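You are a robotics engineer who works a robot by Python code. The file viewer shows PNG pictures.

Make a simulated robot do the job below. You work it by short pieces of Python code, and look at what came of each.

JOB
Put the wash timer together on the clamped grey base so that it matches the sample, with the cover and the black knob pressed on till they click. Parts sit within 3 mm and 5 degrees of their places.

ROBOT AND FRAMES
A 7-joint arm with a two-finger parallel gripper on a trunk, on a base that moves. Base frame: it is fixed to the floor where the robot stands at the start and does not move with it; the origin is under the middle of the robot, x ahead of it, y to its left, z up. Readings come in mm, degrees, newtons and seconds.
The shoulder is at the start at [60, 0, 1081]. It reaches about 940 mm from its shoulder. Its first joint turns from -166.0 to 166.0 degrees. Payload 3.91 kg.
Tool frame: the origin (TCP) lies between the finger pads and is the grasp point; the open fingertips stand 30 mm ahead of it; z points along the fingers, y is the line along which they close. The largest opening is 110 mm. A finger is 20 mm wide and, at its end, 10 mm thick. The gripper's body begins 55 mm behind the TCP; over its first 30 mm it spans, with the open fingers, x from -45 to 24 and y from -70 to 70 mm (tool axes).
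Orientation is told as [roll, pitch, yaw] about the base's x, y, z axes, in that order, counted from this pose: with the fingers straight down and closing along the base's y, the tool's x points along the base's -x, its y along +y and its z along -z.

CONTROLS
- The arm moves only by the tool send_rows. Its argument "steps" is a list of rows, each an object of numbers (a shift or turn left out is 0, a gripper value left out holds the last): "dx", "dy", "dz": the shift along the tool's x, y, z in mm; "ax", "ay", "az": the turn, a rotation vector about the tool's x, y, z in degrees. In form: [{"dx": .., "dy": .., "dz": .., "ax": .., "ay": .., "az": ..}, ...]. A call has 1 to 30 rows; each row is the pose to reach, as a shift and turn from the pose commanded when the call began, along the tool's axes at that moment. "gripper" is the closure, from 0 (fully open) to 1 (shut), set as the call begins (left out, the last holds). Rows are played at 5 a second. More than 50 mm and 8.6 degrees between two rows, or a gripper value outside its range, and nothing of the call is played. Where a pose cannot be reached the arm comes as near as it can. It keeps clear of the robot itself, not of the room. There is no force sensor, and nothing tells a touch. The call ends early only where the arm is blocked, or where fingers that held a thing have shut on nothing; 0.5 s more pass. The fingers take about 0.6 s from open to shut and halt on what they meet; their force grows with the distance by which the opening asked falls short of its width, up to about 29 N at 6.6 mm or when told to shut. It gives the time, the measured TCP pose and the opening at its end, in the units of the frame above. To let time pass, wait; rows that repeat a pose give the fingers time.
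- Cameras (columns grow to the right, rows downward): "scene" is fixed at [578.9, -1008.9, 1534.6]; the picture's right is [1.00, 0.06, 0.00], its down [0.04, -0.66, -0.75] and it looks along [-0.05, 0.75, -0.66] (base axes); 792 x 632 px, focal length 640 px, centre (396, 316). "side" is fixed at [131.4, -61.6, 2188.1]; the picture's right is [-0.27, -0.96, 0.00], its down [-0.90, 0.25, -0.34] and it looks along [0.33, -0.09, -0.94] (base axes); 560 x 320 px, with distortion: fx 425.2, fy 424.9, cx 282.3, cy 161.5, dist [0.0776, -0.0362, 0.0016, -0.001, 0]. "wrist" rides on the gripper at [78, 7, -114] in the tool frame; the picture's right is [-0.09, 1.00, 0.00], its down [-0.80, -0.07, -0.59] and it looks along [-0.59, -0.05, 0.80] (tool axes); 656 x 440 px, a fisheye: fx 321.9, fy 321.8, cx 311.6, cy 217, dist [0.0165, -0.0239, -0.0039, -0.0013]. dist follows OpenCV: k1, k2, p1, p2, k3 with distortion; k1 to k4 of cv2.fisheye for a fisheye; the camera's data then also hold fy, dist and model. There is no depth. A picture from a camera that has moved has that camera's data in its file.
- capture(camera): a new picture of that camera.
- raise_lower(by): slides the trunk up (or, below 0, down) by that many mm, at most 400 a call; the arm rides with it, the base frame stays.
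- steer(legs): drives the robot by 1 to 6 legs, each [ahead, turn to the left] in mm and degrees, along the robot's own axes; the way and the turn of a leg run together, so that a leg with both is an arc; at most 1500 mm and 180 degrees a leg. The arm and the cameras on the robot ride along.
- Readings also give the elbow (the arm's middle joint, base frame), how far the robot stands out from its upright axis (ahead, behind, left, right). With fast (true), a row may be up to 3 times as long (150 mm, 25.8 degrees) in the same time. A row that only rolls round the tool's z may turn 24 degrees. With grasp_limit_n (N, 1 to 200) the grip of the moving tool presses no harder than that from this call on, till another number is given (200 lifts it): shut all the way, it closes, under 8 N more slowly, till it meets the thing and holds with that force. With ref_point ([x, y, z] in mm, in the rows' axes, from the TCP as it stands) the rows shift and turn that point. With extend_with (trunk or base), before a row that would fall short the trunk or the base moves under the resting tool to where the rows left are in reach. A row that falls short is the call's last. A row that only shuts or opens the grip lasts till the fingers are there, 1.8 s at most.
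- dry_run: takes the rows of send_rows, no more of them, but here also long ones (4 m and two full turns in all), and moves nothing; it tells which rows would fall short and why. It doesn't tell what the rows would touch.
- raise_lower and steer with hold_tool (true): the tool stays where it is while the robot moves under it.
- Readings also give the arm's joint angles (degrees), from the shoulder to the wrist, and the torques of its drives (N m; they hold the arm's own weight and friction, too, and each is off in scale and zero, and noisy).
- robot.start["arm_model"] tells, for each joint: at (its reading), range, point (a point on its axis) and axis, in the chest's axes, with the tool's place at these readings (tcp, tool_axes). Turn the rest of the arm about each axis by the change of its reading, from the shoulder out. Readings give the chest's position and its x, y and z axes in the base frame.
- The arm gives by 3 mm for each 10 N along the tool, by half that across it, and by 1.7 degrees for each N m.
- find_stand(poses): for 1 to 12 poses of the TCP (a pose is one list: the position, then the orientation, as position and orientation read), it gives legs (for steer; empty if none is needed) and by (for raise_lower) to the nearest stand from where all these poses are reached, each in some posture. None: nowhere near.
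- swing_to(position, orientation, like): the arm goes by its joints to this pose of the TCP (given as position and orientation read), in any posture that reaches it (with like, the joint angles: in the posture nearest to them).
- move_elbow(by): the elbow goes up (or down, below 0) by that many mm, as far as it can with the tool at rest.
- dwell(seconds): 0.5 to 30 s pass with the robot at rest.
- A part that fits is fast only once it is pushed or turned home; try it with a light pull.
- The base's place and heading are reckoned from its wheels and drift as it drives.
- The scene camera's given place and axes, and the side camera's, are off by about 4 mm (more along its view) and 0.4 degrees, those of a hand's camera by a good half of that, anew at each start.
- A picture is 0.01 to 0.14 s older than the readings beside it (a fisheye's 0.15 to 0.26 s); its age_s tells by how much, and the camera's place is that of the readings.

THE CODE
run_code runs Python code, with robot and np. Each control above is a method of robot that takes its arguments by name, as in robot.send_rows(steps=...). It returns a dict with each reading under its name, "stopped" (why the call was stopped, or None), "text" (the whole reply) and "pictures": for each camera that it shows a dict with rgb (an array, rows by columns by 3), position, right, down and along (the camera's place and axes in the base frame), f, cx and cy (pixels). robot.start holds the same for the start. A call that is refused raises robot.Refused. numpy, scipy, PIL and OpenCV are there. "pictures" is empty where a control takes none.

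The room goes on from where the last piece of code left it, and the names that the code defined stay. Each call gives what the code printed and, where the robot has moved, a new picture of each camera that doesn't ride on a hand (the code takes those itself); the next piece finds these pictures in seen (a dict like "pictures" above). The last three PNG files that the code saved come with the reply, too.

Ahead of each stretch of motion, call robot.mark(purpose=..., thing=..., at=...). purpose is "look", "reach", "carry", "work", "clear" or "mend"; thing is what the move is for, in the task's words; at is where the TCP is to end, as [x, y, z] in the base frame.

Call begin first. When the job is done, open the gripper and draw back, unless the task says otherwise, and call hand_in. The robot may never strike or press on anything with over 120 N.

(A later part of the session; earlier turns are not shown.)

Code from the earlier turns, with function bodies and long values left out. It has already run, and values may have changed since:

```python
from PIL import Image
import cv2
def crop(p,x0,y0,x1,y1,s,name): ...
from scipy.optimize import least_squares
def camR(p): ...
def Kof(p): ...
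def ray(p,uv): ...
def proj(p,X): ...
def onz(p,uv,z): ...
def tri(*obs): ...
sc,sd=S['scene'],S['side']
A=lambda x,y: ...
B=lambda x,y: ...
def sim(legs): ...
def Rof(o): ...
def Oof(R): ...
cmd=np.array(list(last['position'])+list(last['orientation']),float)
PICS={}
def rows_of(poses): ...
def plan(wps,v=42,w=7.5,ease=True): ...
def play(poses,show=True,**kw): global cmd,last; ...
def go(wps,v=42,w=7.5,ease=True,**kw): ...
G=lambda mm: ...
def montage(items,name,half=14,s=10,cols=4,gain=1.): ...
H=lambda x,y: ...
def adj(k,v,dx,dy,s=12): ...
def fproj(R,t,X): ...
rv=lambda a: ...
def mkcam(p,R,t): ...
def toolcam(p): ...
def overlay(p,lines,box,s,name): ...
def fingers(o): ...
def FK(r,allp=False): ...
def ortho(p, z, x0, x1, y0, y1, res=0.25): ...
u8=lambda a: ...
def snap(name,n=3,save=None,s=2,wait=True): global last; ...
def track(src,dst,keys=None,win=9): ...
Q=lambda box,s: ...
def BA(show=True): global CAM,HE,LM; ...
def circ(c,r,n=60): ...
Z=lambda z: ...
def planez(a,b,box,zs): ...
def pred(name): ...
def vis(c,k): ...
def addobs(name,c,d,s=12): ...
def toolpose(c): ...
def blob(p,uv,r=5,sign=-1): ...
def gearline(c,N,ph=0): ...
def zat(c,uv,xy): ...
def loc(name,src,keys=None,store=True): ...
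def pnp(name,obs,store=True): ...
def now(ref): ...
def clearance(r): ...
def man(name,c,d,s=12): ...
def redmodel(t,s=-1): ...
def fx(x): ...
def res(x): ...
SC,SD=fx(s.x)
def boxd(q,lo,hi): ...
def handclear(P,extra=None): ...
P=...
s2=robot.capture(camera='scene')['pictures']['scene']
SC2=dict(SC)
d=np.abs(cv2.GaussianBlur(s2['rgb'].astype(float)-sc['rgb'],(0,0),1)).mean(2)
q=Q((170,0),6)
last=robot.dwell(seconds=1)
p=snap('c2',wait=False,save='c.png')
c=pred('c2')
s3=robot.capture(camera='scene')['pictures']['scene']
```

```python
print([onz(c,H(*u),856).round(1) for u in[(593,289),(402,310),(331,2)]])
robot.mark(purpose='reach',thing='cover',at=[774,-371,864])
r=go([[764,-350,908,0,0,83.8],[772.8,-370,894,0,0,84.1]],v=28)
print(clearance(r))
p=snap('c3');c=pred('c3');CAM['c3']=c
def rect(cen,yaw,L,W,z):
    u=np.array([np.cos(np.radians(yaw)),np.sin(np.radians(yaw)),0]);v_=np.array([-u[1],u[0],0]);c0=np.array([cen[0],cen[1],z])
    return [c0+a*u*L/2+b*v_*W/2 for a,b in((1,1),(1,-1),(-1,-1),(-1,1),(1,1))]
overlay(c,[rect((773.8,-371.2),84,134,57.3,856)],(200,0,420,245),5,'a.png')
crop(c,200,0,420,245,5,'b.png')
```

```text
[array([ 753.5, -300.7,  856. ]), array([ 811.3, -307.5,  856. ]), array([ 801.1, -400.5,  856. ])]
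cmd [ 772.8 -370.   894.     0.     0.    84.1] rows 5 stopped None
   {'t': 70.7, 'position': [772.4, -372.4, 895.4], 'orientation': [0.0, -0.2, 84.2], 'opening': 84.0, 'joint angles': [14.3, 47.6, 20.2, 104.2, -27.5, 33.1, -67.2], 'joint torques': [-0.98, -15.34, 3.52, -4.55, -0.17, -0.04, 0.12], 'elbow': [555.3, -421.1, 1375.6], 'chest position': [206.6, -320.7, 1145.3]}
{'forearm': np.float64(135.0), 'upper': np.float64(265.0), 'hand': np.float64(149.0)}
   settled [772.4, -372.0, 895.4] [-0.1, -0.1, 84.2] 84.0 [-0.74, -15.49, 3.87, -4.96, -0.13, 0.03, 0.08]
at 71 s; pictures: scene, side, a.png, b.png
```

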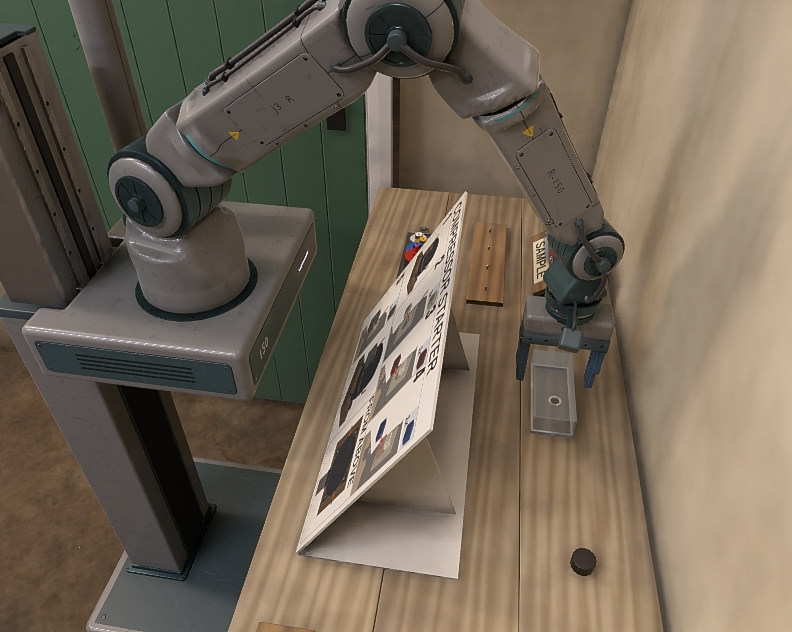

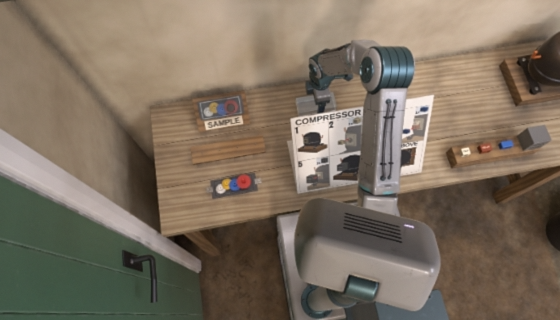

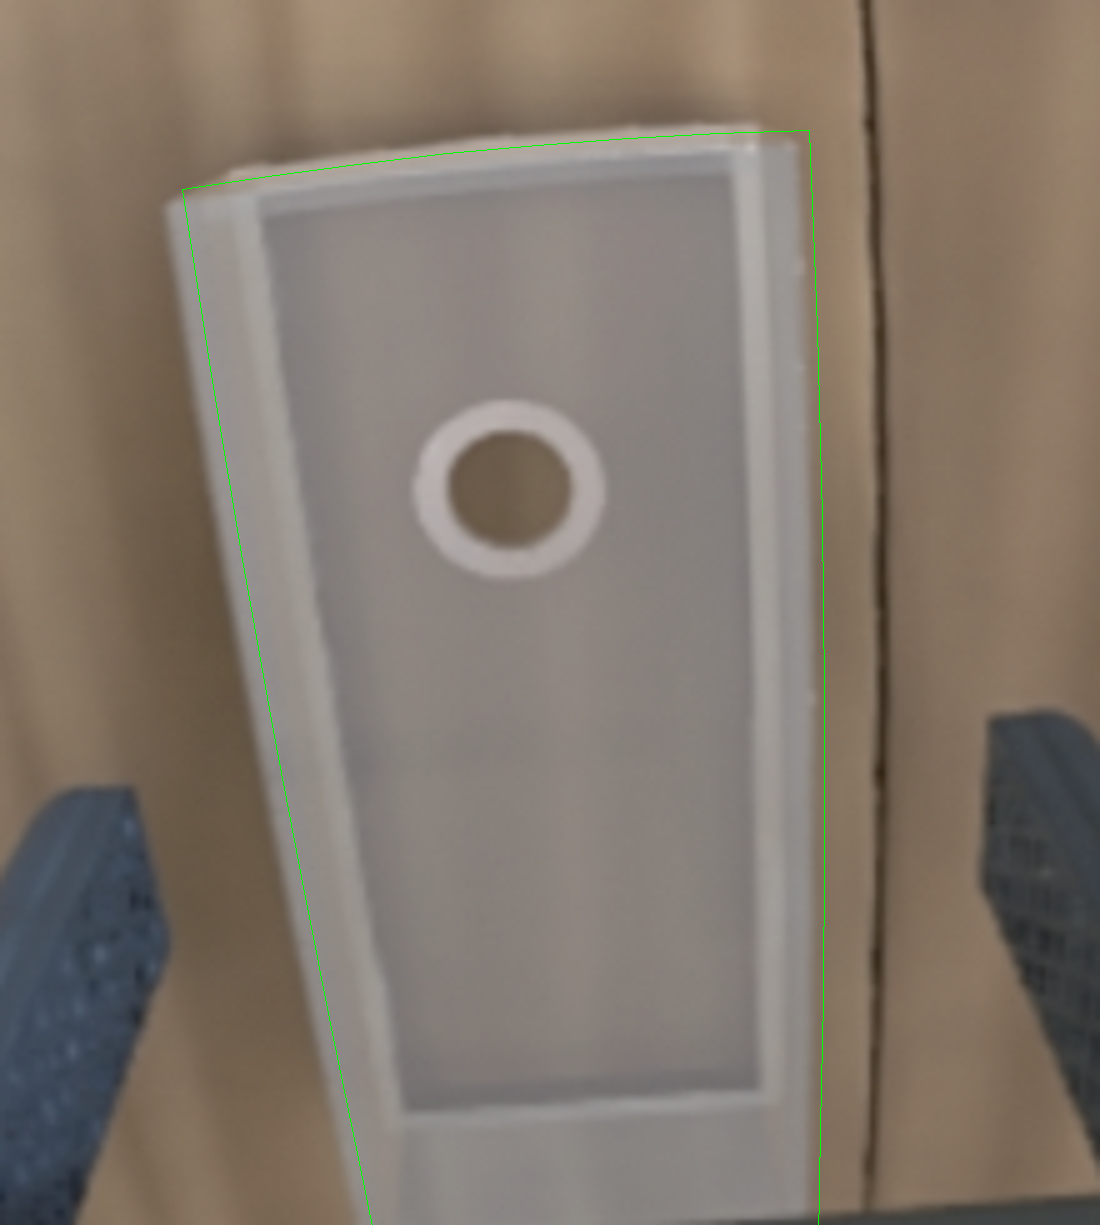

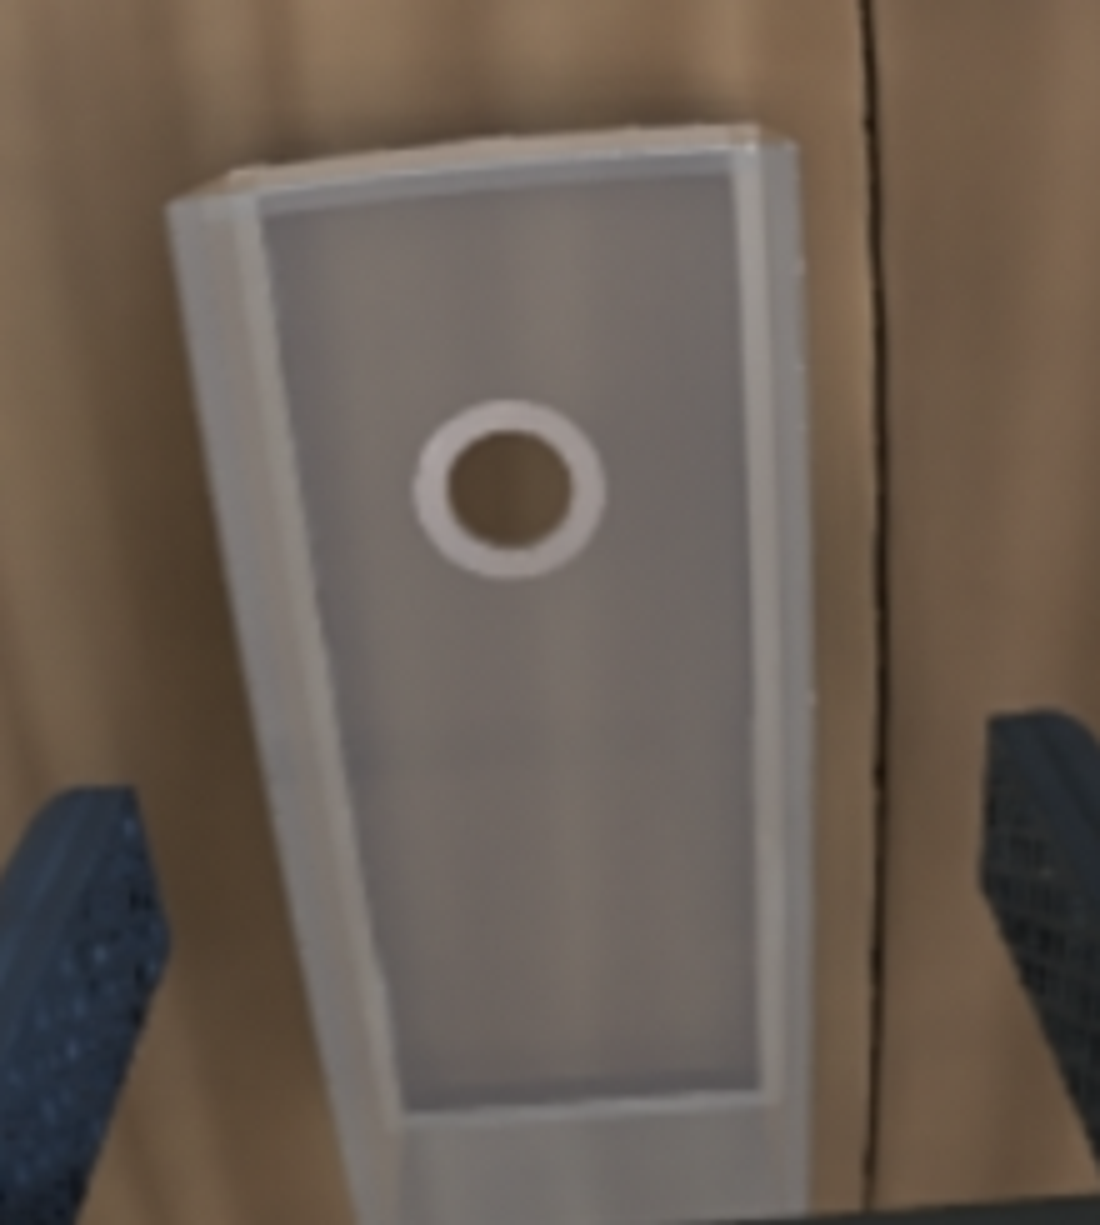

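```python
q=Q((200,0),5)
print([onz(c,q(*u),856).round(1) for u in[(509.5,489),(165,203),(799,141),(355,1220),(810,1200)]])
P,Rt=toolpose(c);e=np.array([775.2,-370.2])-P[:2];print(e)
r=go([[cmd[0]+e[0],cmd[1]+e[1]-.7,863,0,0,83.9]],v=14)
r=play([cmd],gripper=1,grasp_limit_n=200)
print(clearance(r))
p=snap('c4',wait=False);c=pred('c4');CAM['c4']=c
crop(c,200,0,420,245,5,'b.png')
```

```text
[array([ 771.8, -404.9,  856. ]), array([ 797.2, -440. ,  856. ]), array([ 739.4, -434. ,  856. ]), array([ 810.4, -316.8,  856. ]), array([ 752.7, -309.2,  856. ])]
[2.66499573 1.67694981]
cmd [ 775.46 -369.02  863.      0.      0.     83.9 ] rows 4 stopped None
   {'t': 72.4, 'position': [775.6, -372.1, 863.8], 'orientation': [0.0, -0.1, 83.7], 'opening': 84.0, 'joint angles': [12.6, 51.6, 18.3, 102.4, -28.6, 30.6, -65.6], 'joint torques': [-0.84, -15.74, 3.67, -4.64, -0.11, 0.15, 0.08], 'elbow': [573.9, -416.7, 1352.8], 'chest position': [206.8, -320.8, 1145.3]}
cmd [ 775.46 -369.02  863.      0.      0.     83.9 ] rows 1 stopped None
   {'t': 73.5, 'position': [775.4, -371.8, 863.7], 'orientation': [0.0, -0.1, 83.7], 'opening': 57.3, 'joint angles': [12.5, 51.6, 18.2, 102.5, -28.7, 30.5, -65.6], 'joint torques': [-0.64, -15.46, 3.61, -4.8, -0.13, 0.16, 0.09], 'elbow': [574.3, -418.3, 1354.8], 'chest position': [206.6, -320.7, 1145.3]}
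{'forearm': np.float64(126.0), 'upper': np.float64(246.0), 'hand': np.float64(154.0)}
at 74 s; pictures: scene, side, b.png
```

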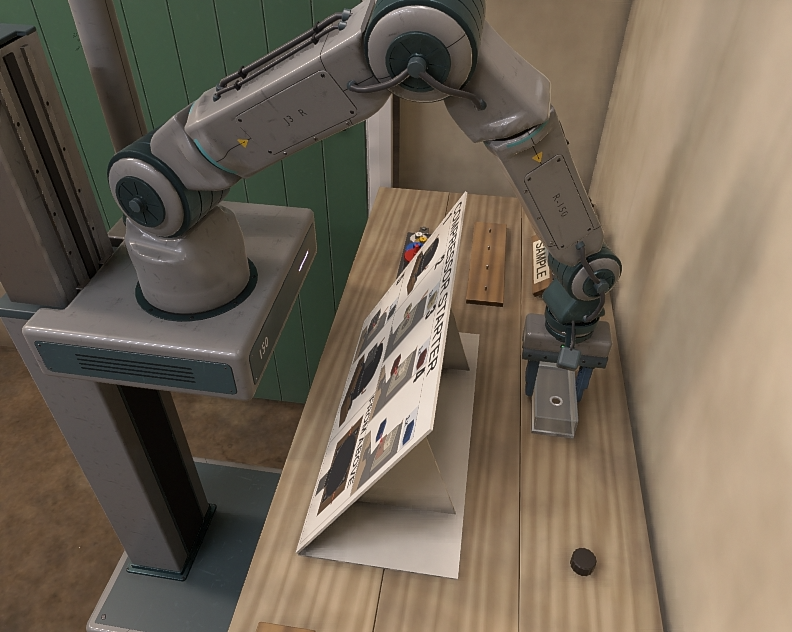

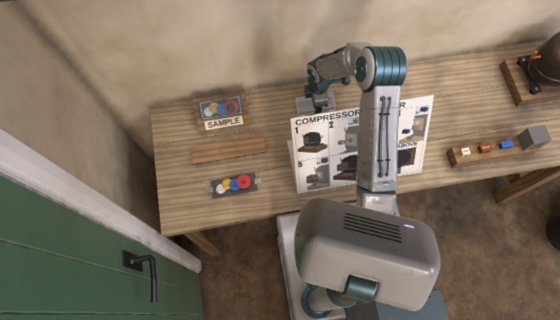

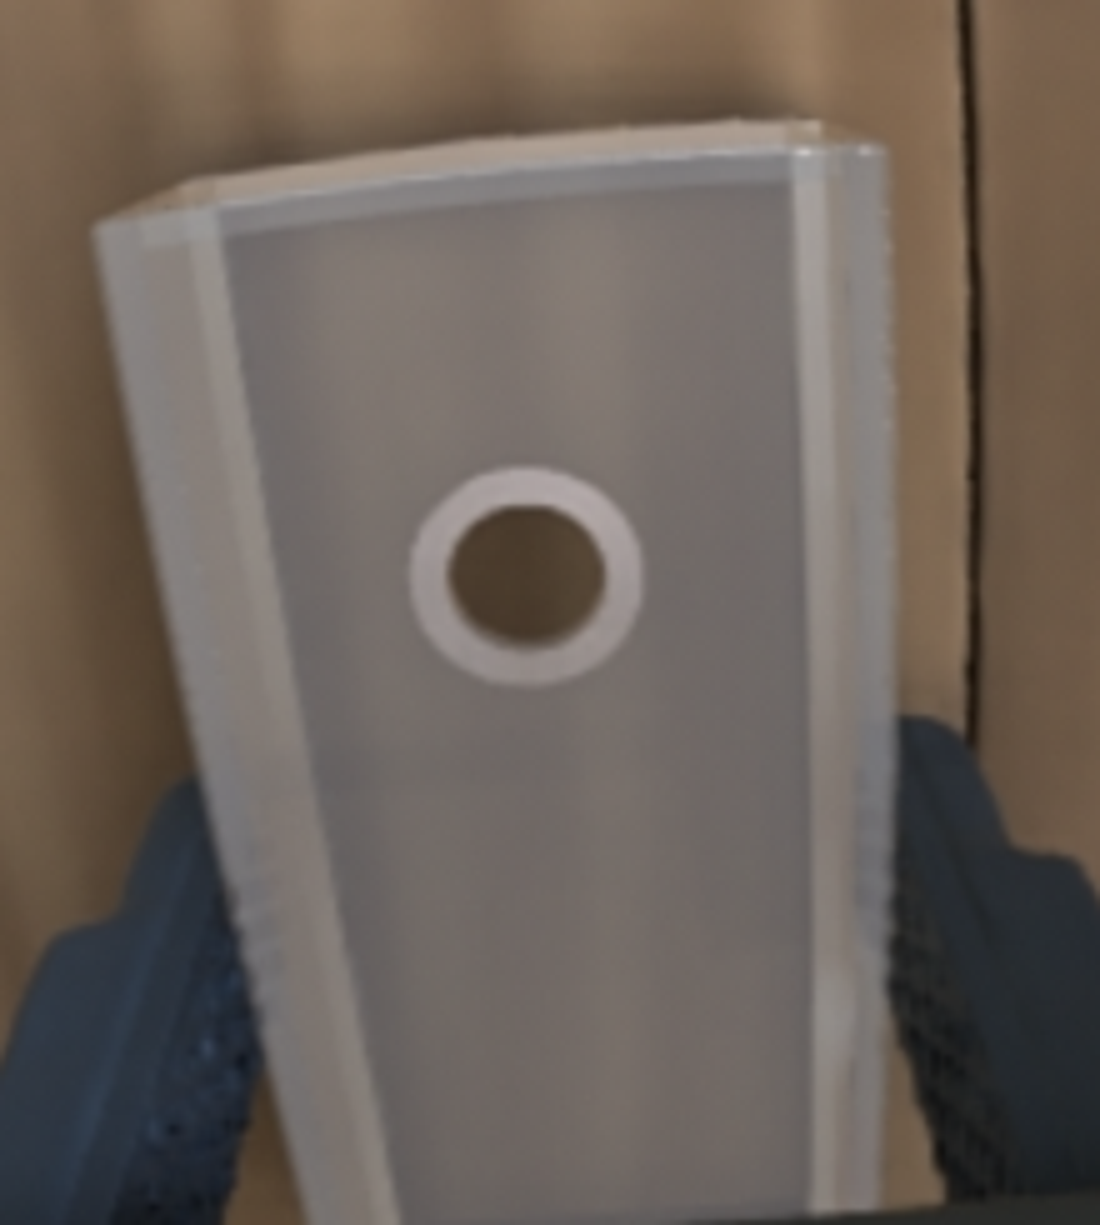

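```python
tc=toolcam(p)
def ringfit(cam,uv0,z,r_out=9):
    # outer edge of the white ring, back-projected on plane z
    g=cam['rgbf'][...,0].astype(np.float32);c0=onz(cam,uv0,z);pts=[]
    for a in np.linspace(0,2*np.pi,48,endpoint=False):
        rs=np.linspace(r_out-1.6,r_out+1.6,65);X=c0+np.c_[rs*np.cos(a),rs*np.sin(a),0*rs];uv=proj(cam,X).astype(np.float32)
        v_=cv2.remap(g,uv[None,:,0],uv[None,:,1],cv2.INTER_CUBIC)[0];d=-np.gradient(cv2.GaussianBlur(v_[None],(0,0),3)[0]);pts.append(X[np.argmax(d),:2])
    pts=np.array(pts);s=least_squares(lambda x:np.linalg.norm(pts-x[:2],axis=1)-x[2],[*c0[:2],r_out],loss='soft_l1',f_scale=.1);return s.x.round(2)
for z in(855,856,857,858): print(z,ringfit(CAM['c3'],q(509.5,489),z),ringfit(c,q(526,576),z))
for z in(6.5,7.5,8.5):
    A_=[onz(tc,q(*u),z) for u in[(92,225),(888,143),(301,1215),(879,1195)]]
    print(z,np.round(A_,2)[:,:2].tolist(),'W',(A_[1]-A_[0])[1].round(2),(A_[3]-A_[2])[1].round(2),ringfit(tc,q(526,576),z-.3))
for z in (37,39,41,45): print(z,[onz(tc,q(*u),z).round(1) for u in[(181,183),(822,120),(226,235),(793,183)]])
cen=np.mean([LM[k] for k in('c1','c2','c3','c4')],0);d_=LM['c2']+LM['c3']-LM['c1']-LM['c4'];yawB=np.degrees(np.arctan2(d_[1],d_[0]));print(cen,yawB,Rof([0,0,yawB]).T@(LM['pR']-cen))
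L=[rect(cen,yawB,127,51,821.8),rect(cen,yawB,124,48,827.4)]
overlay(CAM['r1'],L,(430,35,550,245),6,'a.png');overlay(CAM['v2'],L,(290,0,420,220),6,'b.png');overlay(CAM['y1'],L[:0],(435,125,545,240),10,'c.png')
```

```text
855 [ 772.   -404.47    9.16] [ 772.86 -404.89    9.21]
856 [ 771.92 -404.75    9.1 ] [ 772.76 -405.22    9.14]
857 [ 771.84 -405.02    9.03] [ 772.68 -405.56    9.06]
858 [ 771.75 -405.29    8.98] [ 772.59 -405.89    8.99]
6.5 [[66.91, -29.09], [67.19, 28.62], [-28.16, -29.18], [-30.77, 28.62]] W 57.71 57.8 [34.88 -0.27  9.03]
7.5 [[66.84, -29.38], [67.12, 28.82], [-29.02, -29.47], [-31.65, 28.81]] W 58.19 58.28 [34.52 -0.32  9.11]
8.5 [[66.77, -29.67], [67.05, 29.01], [-29.88, -29.76], [-32.54, 29.0]] W 58.67 58.76 [34.2  -0.36  9.18]
37 [array([ 67.2, -29. ,  37. ]), array([67.4, 28.6, 37. ]), array([ 61.6, -25.6,  37. ]), array([61.5, 25.7, 37. ])]
39 [array([ 67.1, -29.4,  39. ]), array([67.3, 28.9, 39. ]), array([ 61.4, -26. ,  39. ]), array([61.3, 26. , 39. ])]
41 [array([ 67. , -29.9,  41. ]), array([67.1, 29.2, 41. ]), array([ 61.2, -26.4,  41. ]), array([61.1, 26.2, 41. ])]
45 [array([ 66.8, -30.8,  45. ]), array([66.9, 29.8, 45. ]), array([ 60.9, -27.2,  45. ]), array([60.7, 26.8, 45. ])]
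[572.21123133 -20.63837247 821.75591416] 84.30730643194573 [ 34.9114254   -0.26770805 -19.93782715]
at 74 s; pictures: a.png, b.png, c.png
```

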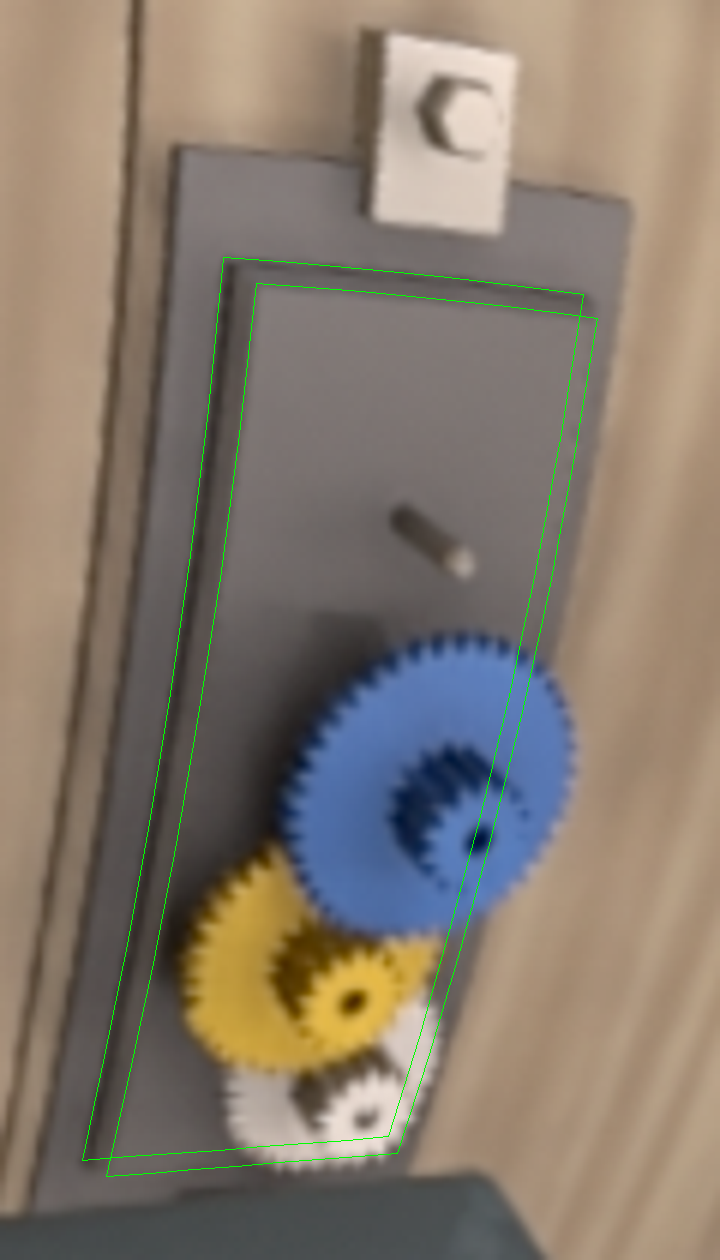

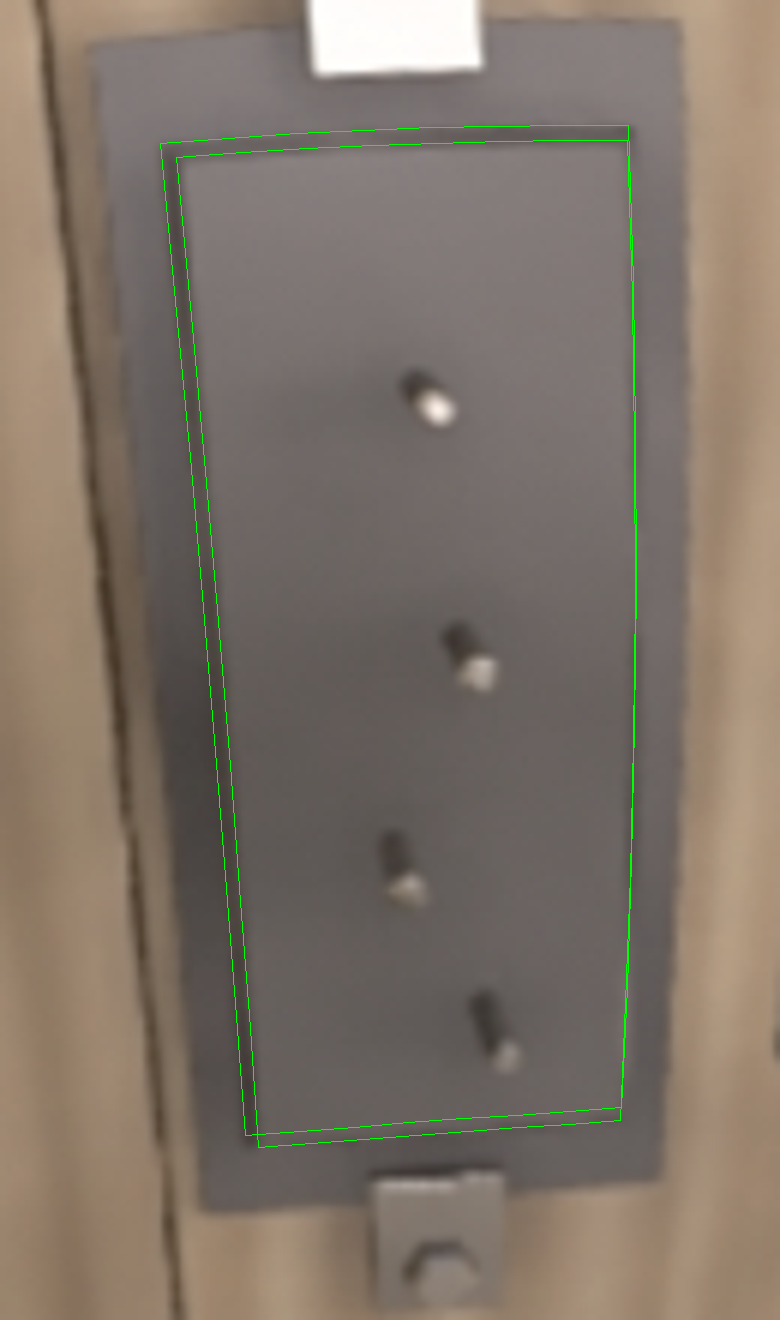

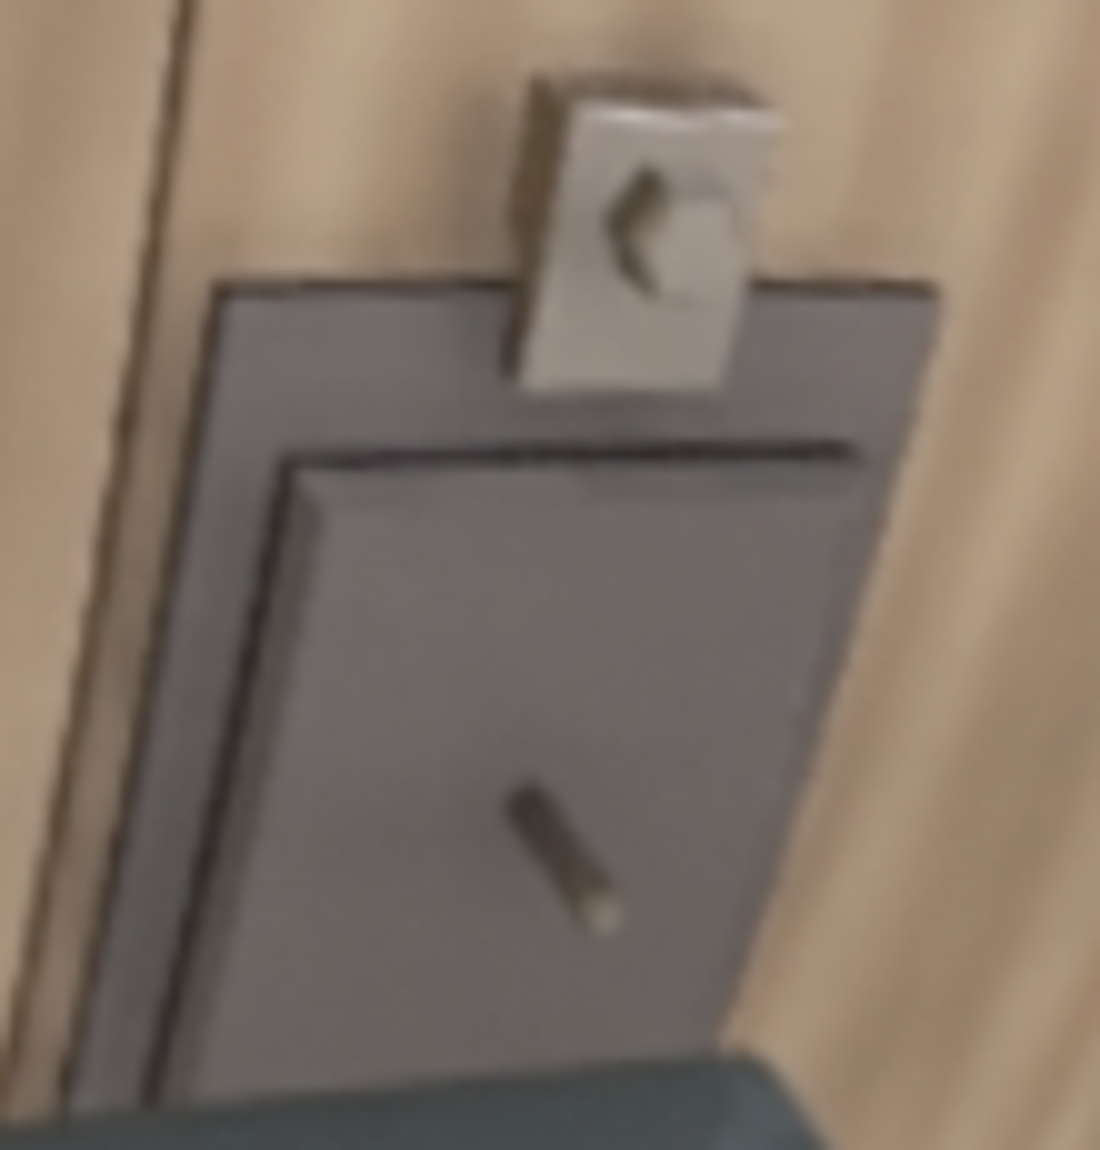

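```python
x,y=cmd[:2];tx,ty=571.0,-19.9
P=plan([[x,y,890,0,0,83.9],[768,-300,960,0,0,84],[748,-170,1000,0,0,84.2],[690,-80,995,0,0,84.4],[600,-28,962,0,0,84.4],[tx,ty,932,0,0,84.4]],v=36)
P=np.vstack([P]+[[tx,ty,z,0,0,84.4] for z in(920,909,902)])
print(handclear(P,((-67,-45,0),(67,45,45))),len(P),robot.dry_run(steps=rows_of(P))['text'])
assert handclear(P).min()>35
robot.mark(purpose='carry',thing='cover',at=[572.1,-20.6,867])
r=play(P)
p=snap('c5',save='c.png');c=pred('c5')
ks=['c1','c4','lab','lab3','k3','k4','gY']
montage([(p,proj(c,LM[k])[0],k) for k in ks],'a.png',half=10,s=12,cols=5)
print(ringfit(toolcam(p),q(526,576),6.5))
t=LM['fR']+Z(42.3)
overlay(c,[circ(t,2.6),circ(t-Z(23.5),24)],(200,0,420,245),5,'b.png')
```

```text
[47. 43. 68. 91.] 19 every row is in reach
cmd [571.  -19.9 902.    0.    0.   84.4] rows 19 stopped None
   {'t': 77.8, 'position': [571.9, -22.5, 901.6], 'orientation': [0.0, -0.1, 84.3], 'opening': 57.3, 'joint angles': [-36.7, 40.1, 17.6, 119.7, -28.7, 24.1, -13.5], 'joint torques': [-0.06, -13.78, 2.91, -3.77, -0.07, 0.1, 0.07], 'elbow': [495.5, -179.6, 1413.6], 'chest position': [206.6, -320.6, 1145.3]}
   settled [572.1, -22.1, 901.1] [0.0, -0.1, 84.3] 57.3 [-0.34, -13.46, 3.02, -3.93, -0.1, 0.07, 0.01]
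[34.75 -0.28  9.08]
at 78 s; pictures: scene, side, c.png, a.png, b.png
```

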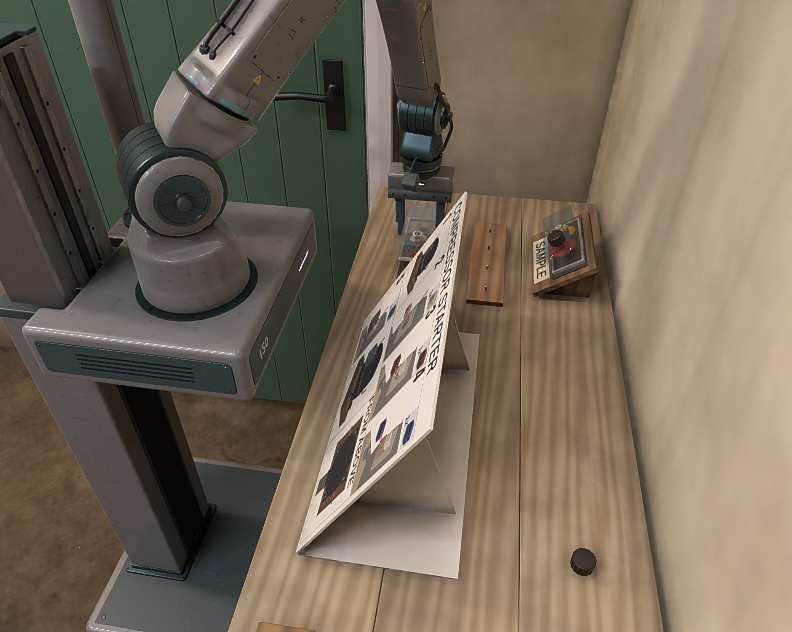

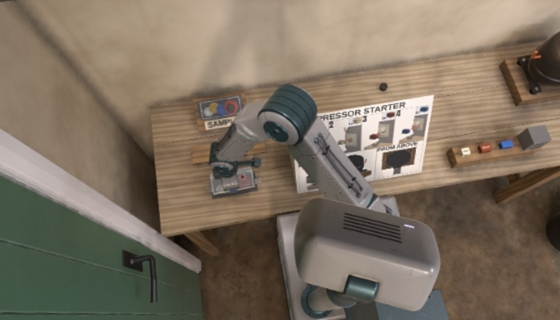

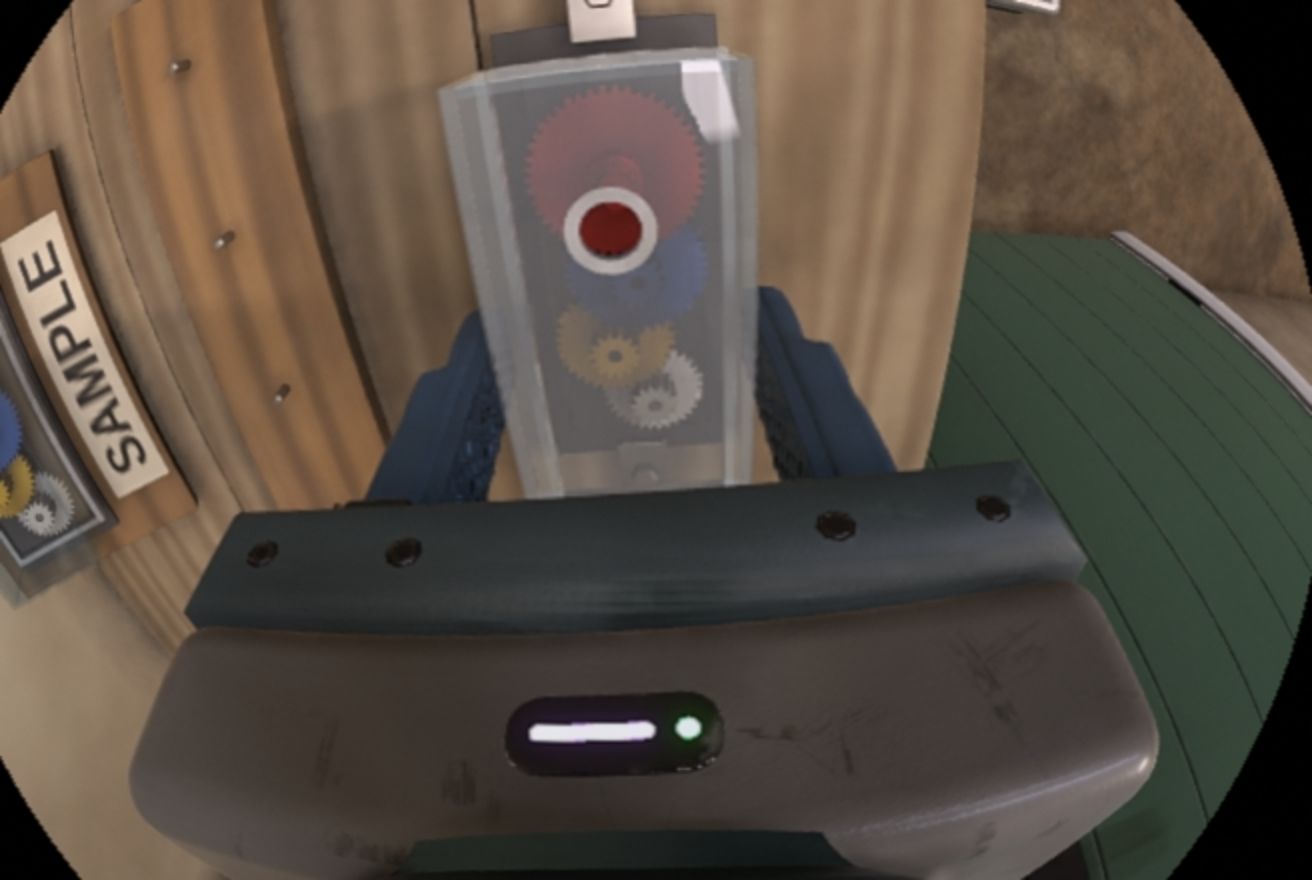

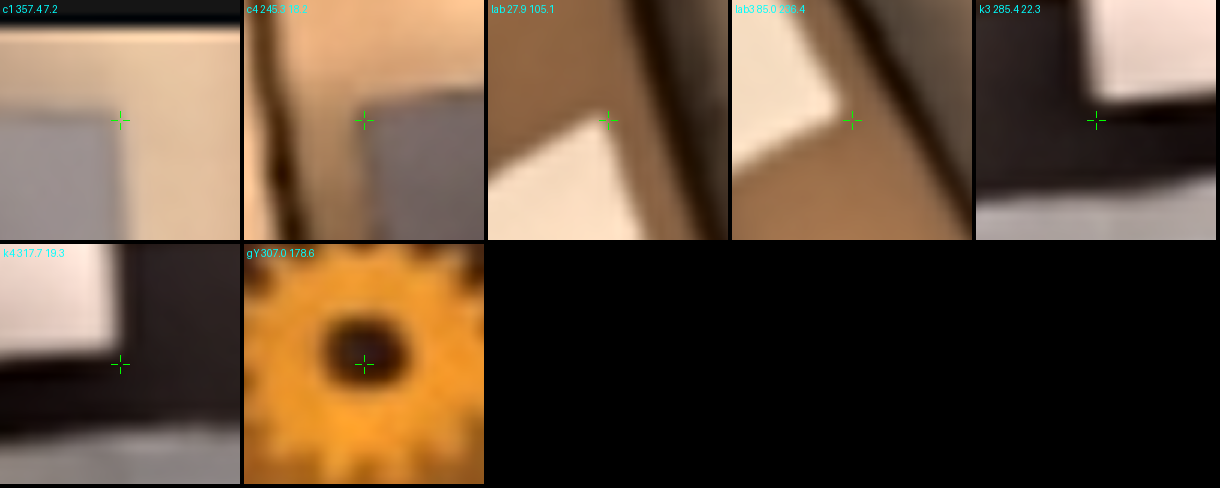

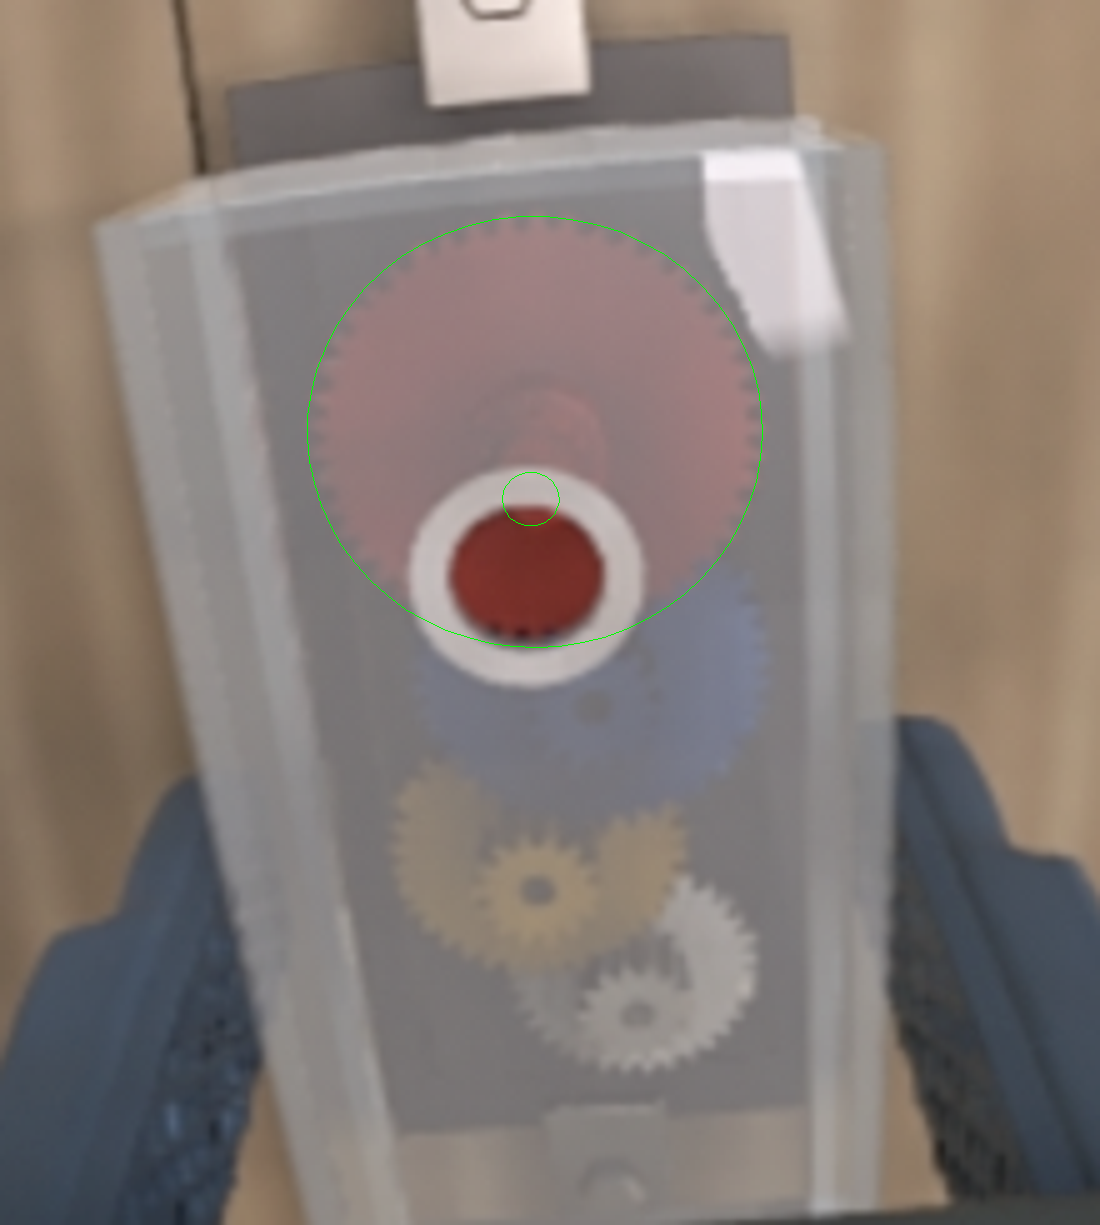

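```python
P,Rt=man('c5',c,dict(c1=(-4,-9),c4=(-2,-17),lab=(-3,-10),lab3=(-9,-7),k3=(-4,-16),k4=(-3,-13),gY=(1,-11)))
cc=np.array([0,-.28,45.]);tg=np.array([572.3,-20.6,821.8])
e=P+Rt@cc-tg;print('cover-seat',e)
b=cmd.copy();b[:2]-=e[:2]*.9;b[5]-=Oof(Rt)[2]-yawB
r=play([b+[0,0,dz,0,0,0] for dz in(-2,-7,-13,-19,-23.5,-26)])
p=snap('c6');c=pred('c6')
montage([(p,proj(c,LM[k])[0],k) for k in ks],'a.png',half=10,s=12,cols=5)
print(ringfit(toolcam(p),q(526,576),6.5))
overlay(c,[circ(t,2.6)],(200,0,420,245),5,'b.png')
```

```text
c5 tool [572.09 -20.85 901.33] [-0.2  -0.03 84.22] corr [ 0.09  0.67 -0.    0.    0.02  0.03] {'c1': 0.4, 'c4': 0.3, 'lab': 0.1, 'lab3': 0.3, 'k3': 0.2, 'k4': 0.1, 'gY': 0.3}
cover-seat [ 0.22587514 -0.27048918 34.53104948]
cmd [570.8  -19.66 876.     0.     0.    84.49] rows 6 stopped None
   {'t': 79.7, 'position': [573.0, -21.2, 875.0], 'orientation': [0.0, -0.1, 84.3], 'opening': 57.3, 'joint angles': [-38.7, 43.5, 15.1, 118.9, -30.2, 21.1, -12.1], 'joint torques': [-0.83, -14.14, 2.49, -3.61, -0.16, 0.02, 0.09], 'elbow': [505.5, -163.7, 1395.7], 'chest position': [206.8, -320.4, 1145.3]}
   settled [572.8, -21.3, 875.2] [0.0, -0.1, 84.3] 57.3 [-0.18, -14.0, 2.84, -3.47, -0.11, 0.09, 0.06]
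[34.76 -0.27  9.07]
at 80 s; pictures: scene, side, a.png, b.png
```

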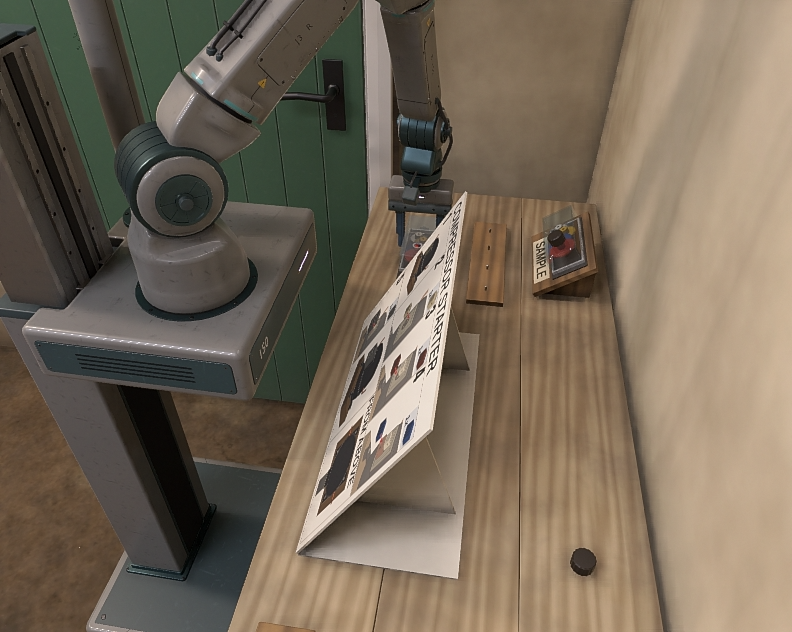

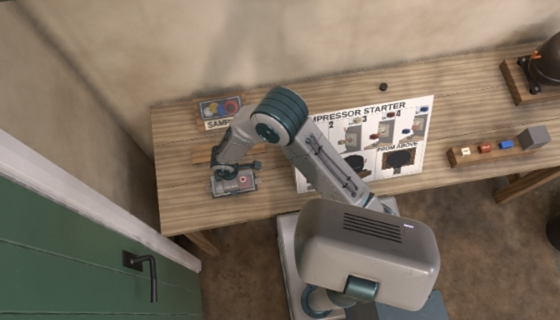

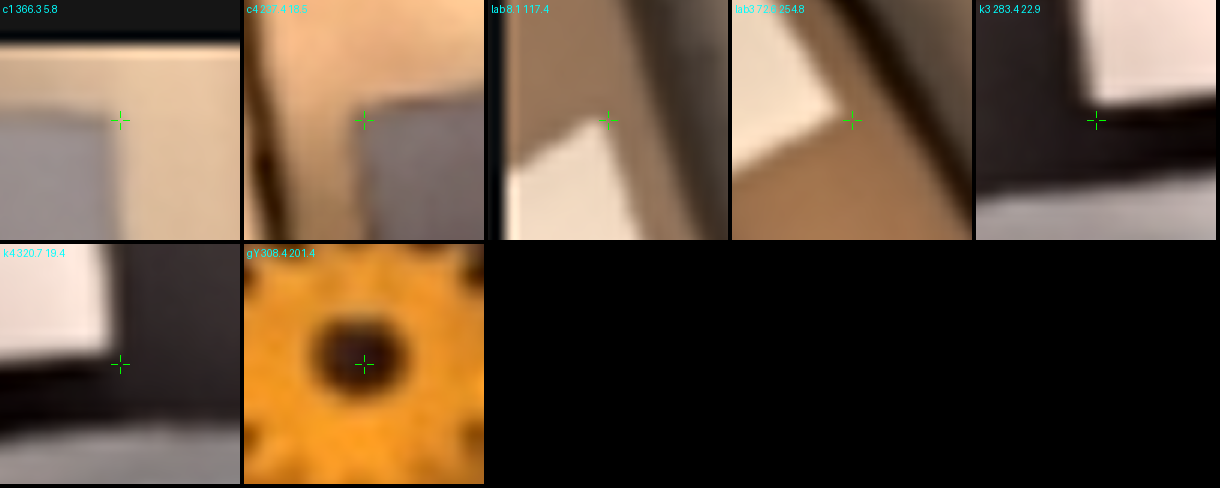

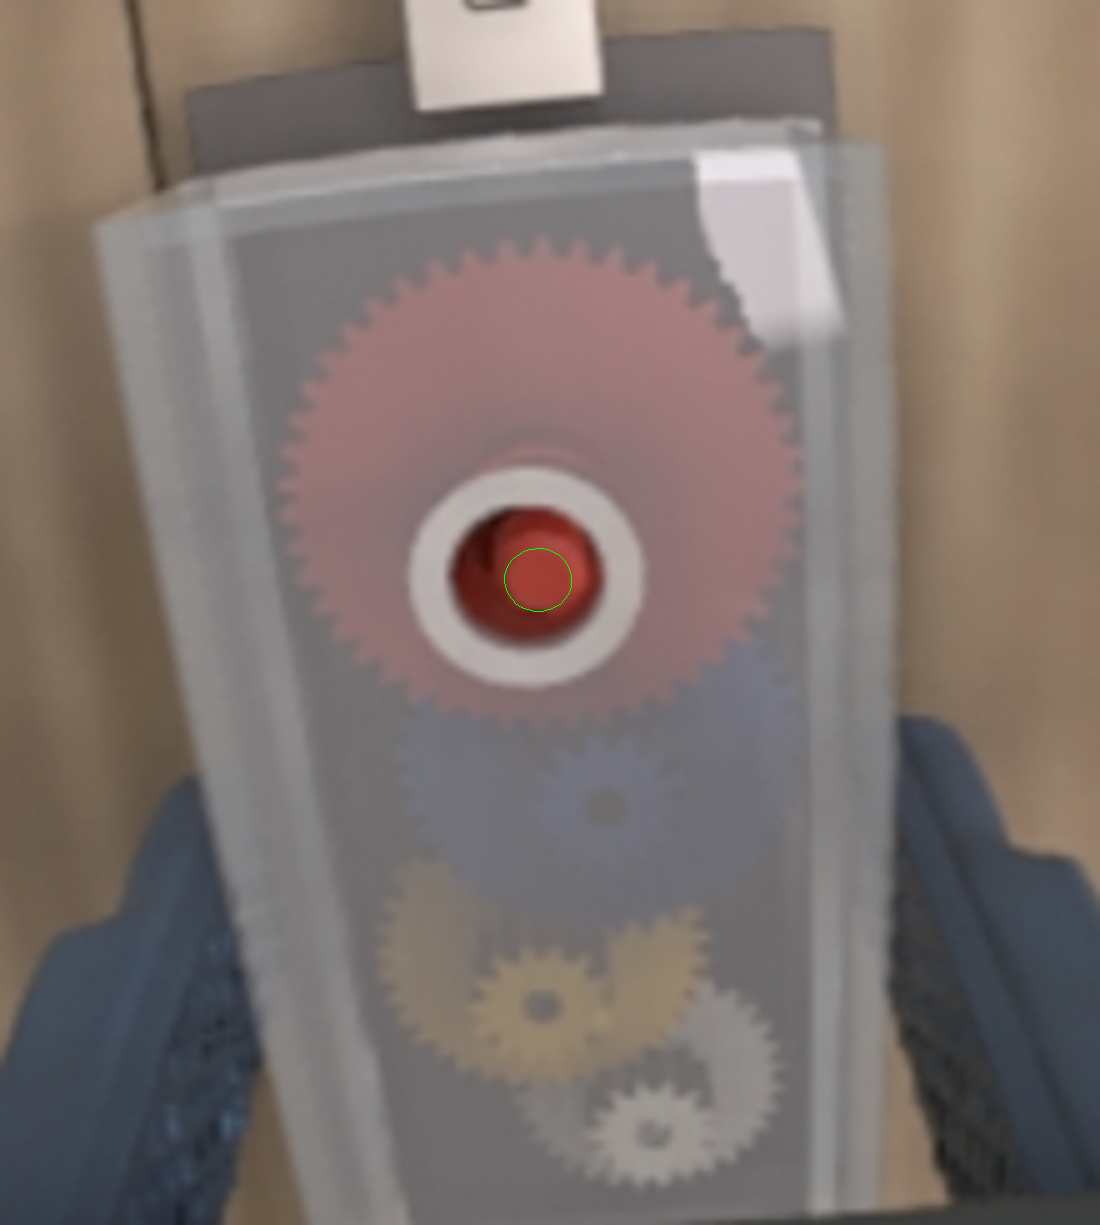

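```python
P,Rt=man('c6',c,dict(c1=(-9,-7),c4=(-9,-13),lab=(-5,-8),lab3=(-9,-4),k3=(-7,-13),k4=(-9,-9),gY=(-3,-7)))
e=P+Rt@cc-tg;print('cover-seat',e)
tau0=np.array(last['joint torques'])
def force(r,tau0):
    P,Rt,pts,axs=FK(r,True);J=np.cross(axs,(P+Rt@[0,0,30]-pts)/1000)
    w=np.array([1,1,1,1.5,4,4,4]);return (-np.linalg.lstsq(J*w[:,None],(np.array(r['joint torques'])-tau0)*w,rcond=None)[0]).round(1)
b=cmd.copy();b[:2]-=e[:2];b[5]-=(Oof(Rt)[2]-yawB)*.7
robot.mark(purpose='work',thing='cover',at=[572.1,-20.6,866.8])
r=play([b+[0,0,dz,0,0,0] for dz in(-1,-3,-5.5,-8,-10.5,-13)])
print('force on hand',force(r,tau0))
p=snap('c7',wait=False);P,Rt=loc('c7','c6');print('cover-seat',P+Rt@cc-tg,ringfit(toolcam(p),q(526,576),6.5))
overlay(CAM['c7'],[circ(t,2.6)],(200,0,420,245),5,'b.png')
```

```text
c6 tool [573.02 -20.47 875.8 ] [-0.21 -0.03 84.17] corr [-0.13  0.51 -0.03 -0.    0.02  0.03] {'c1': 0.3, 'c4': 0.3, 'lab': 0.1, 'lab3': 0.1, 'k3': 0.2, 'k4': 0.2, 'gY': 0.4}
cover-seat [1.16431944 0.11413431 9.00103624]
cmd [569.63 -19.77 863.     0.     0.    84.58] rows 6 stopped None
   {'t': 81.7, 'position': [572.6, -20.3, 866.2], 'orientation': [0.0, -0.1, 84.5], 'opening': 57.3, 'joint angles': [-39.3, 44.8, 14.4, 118.6, -30.8, 20.0, -11.9], 'joint torques': [-0.27, -10.72, 2.4, -2.0, -0.18, 0.27, -0.13], 'elbow': [507.7, -160.1, 1391.9], 'chest position': [206.2, -321.0, 1145.5]}
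force on hand [0.5 0.6 7.2]
c7 tool [572.15 -20.51 866.64] [-0.19 -0.18 84.44] corr [-0.52 -0.05 -0.33 -0.01  0.05 -0.03] {'c1': 0.7, 'c4': 0.4, 'k3': 0.5, 'k4': 0.0, 'gY': 0.4}
cover-seat [ 0.28342743  0.19146643 -0.1595256 ] [34.77 -0.26  9.05]
at 82 s; pictures: scene, side, b.png
```

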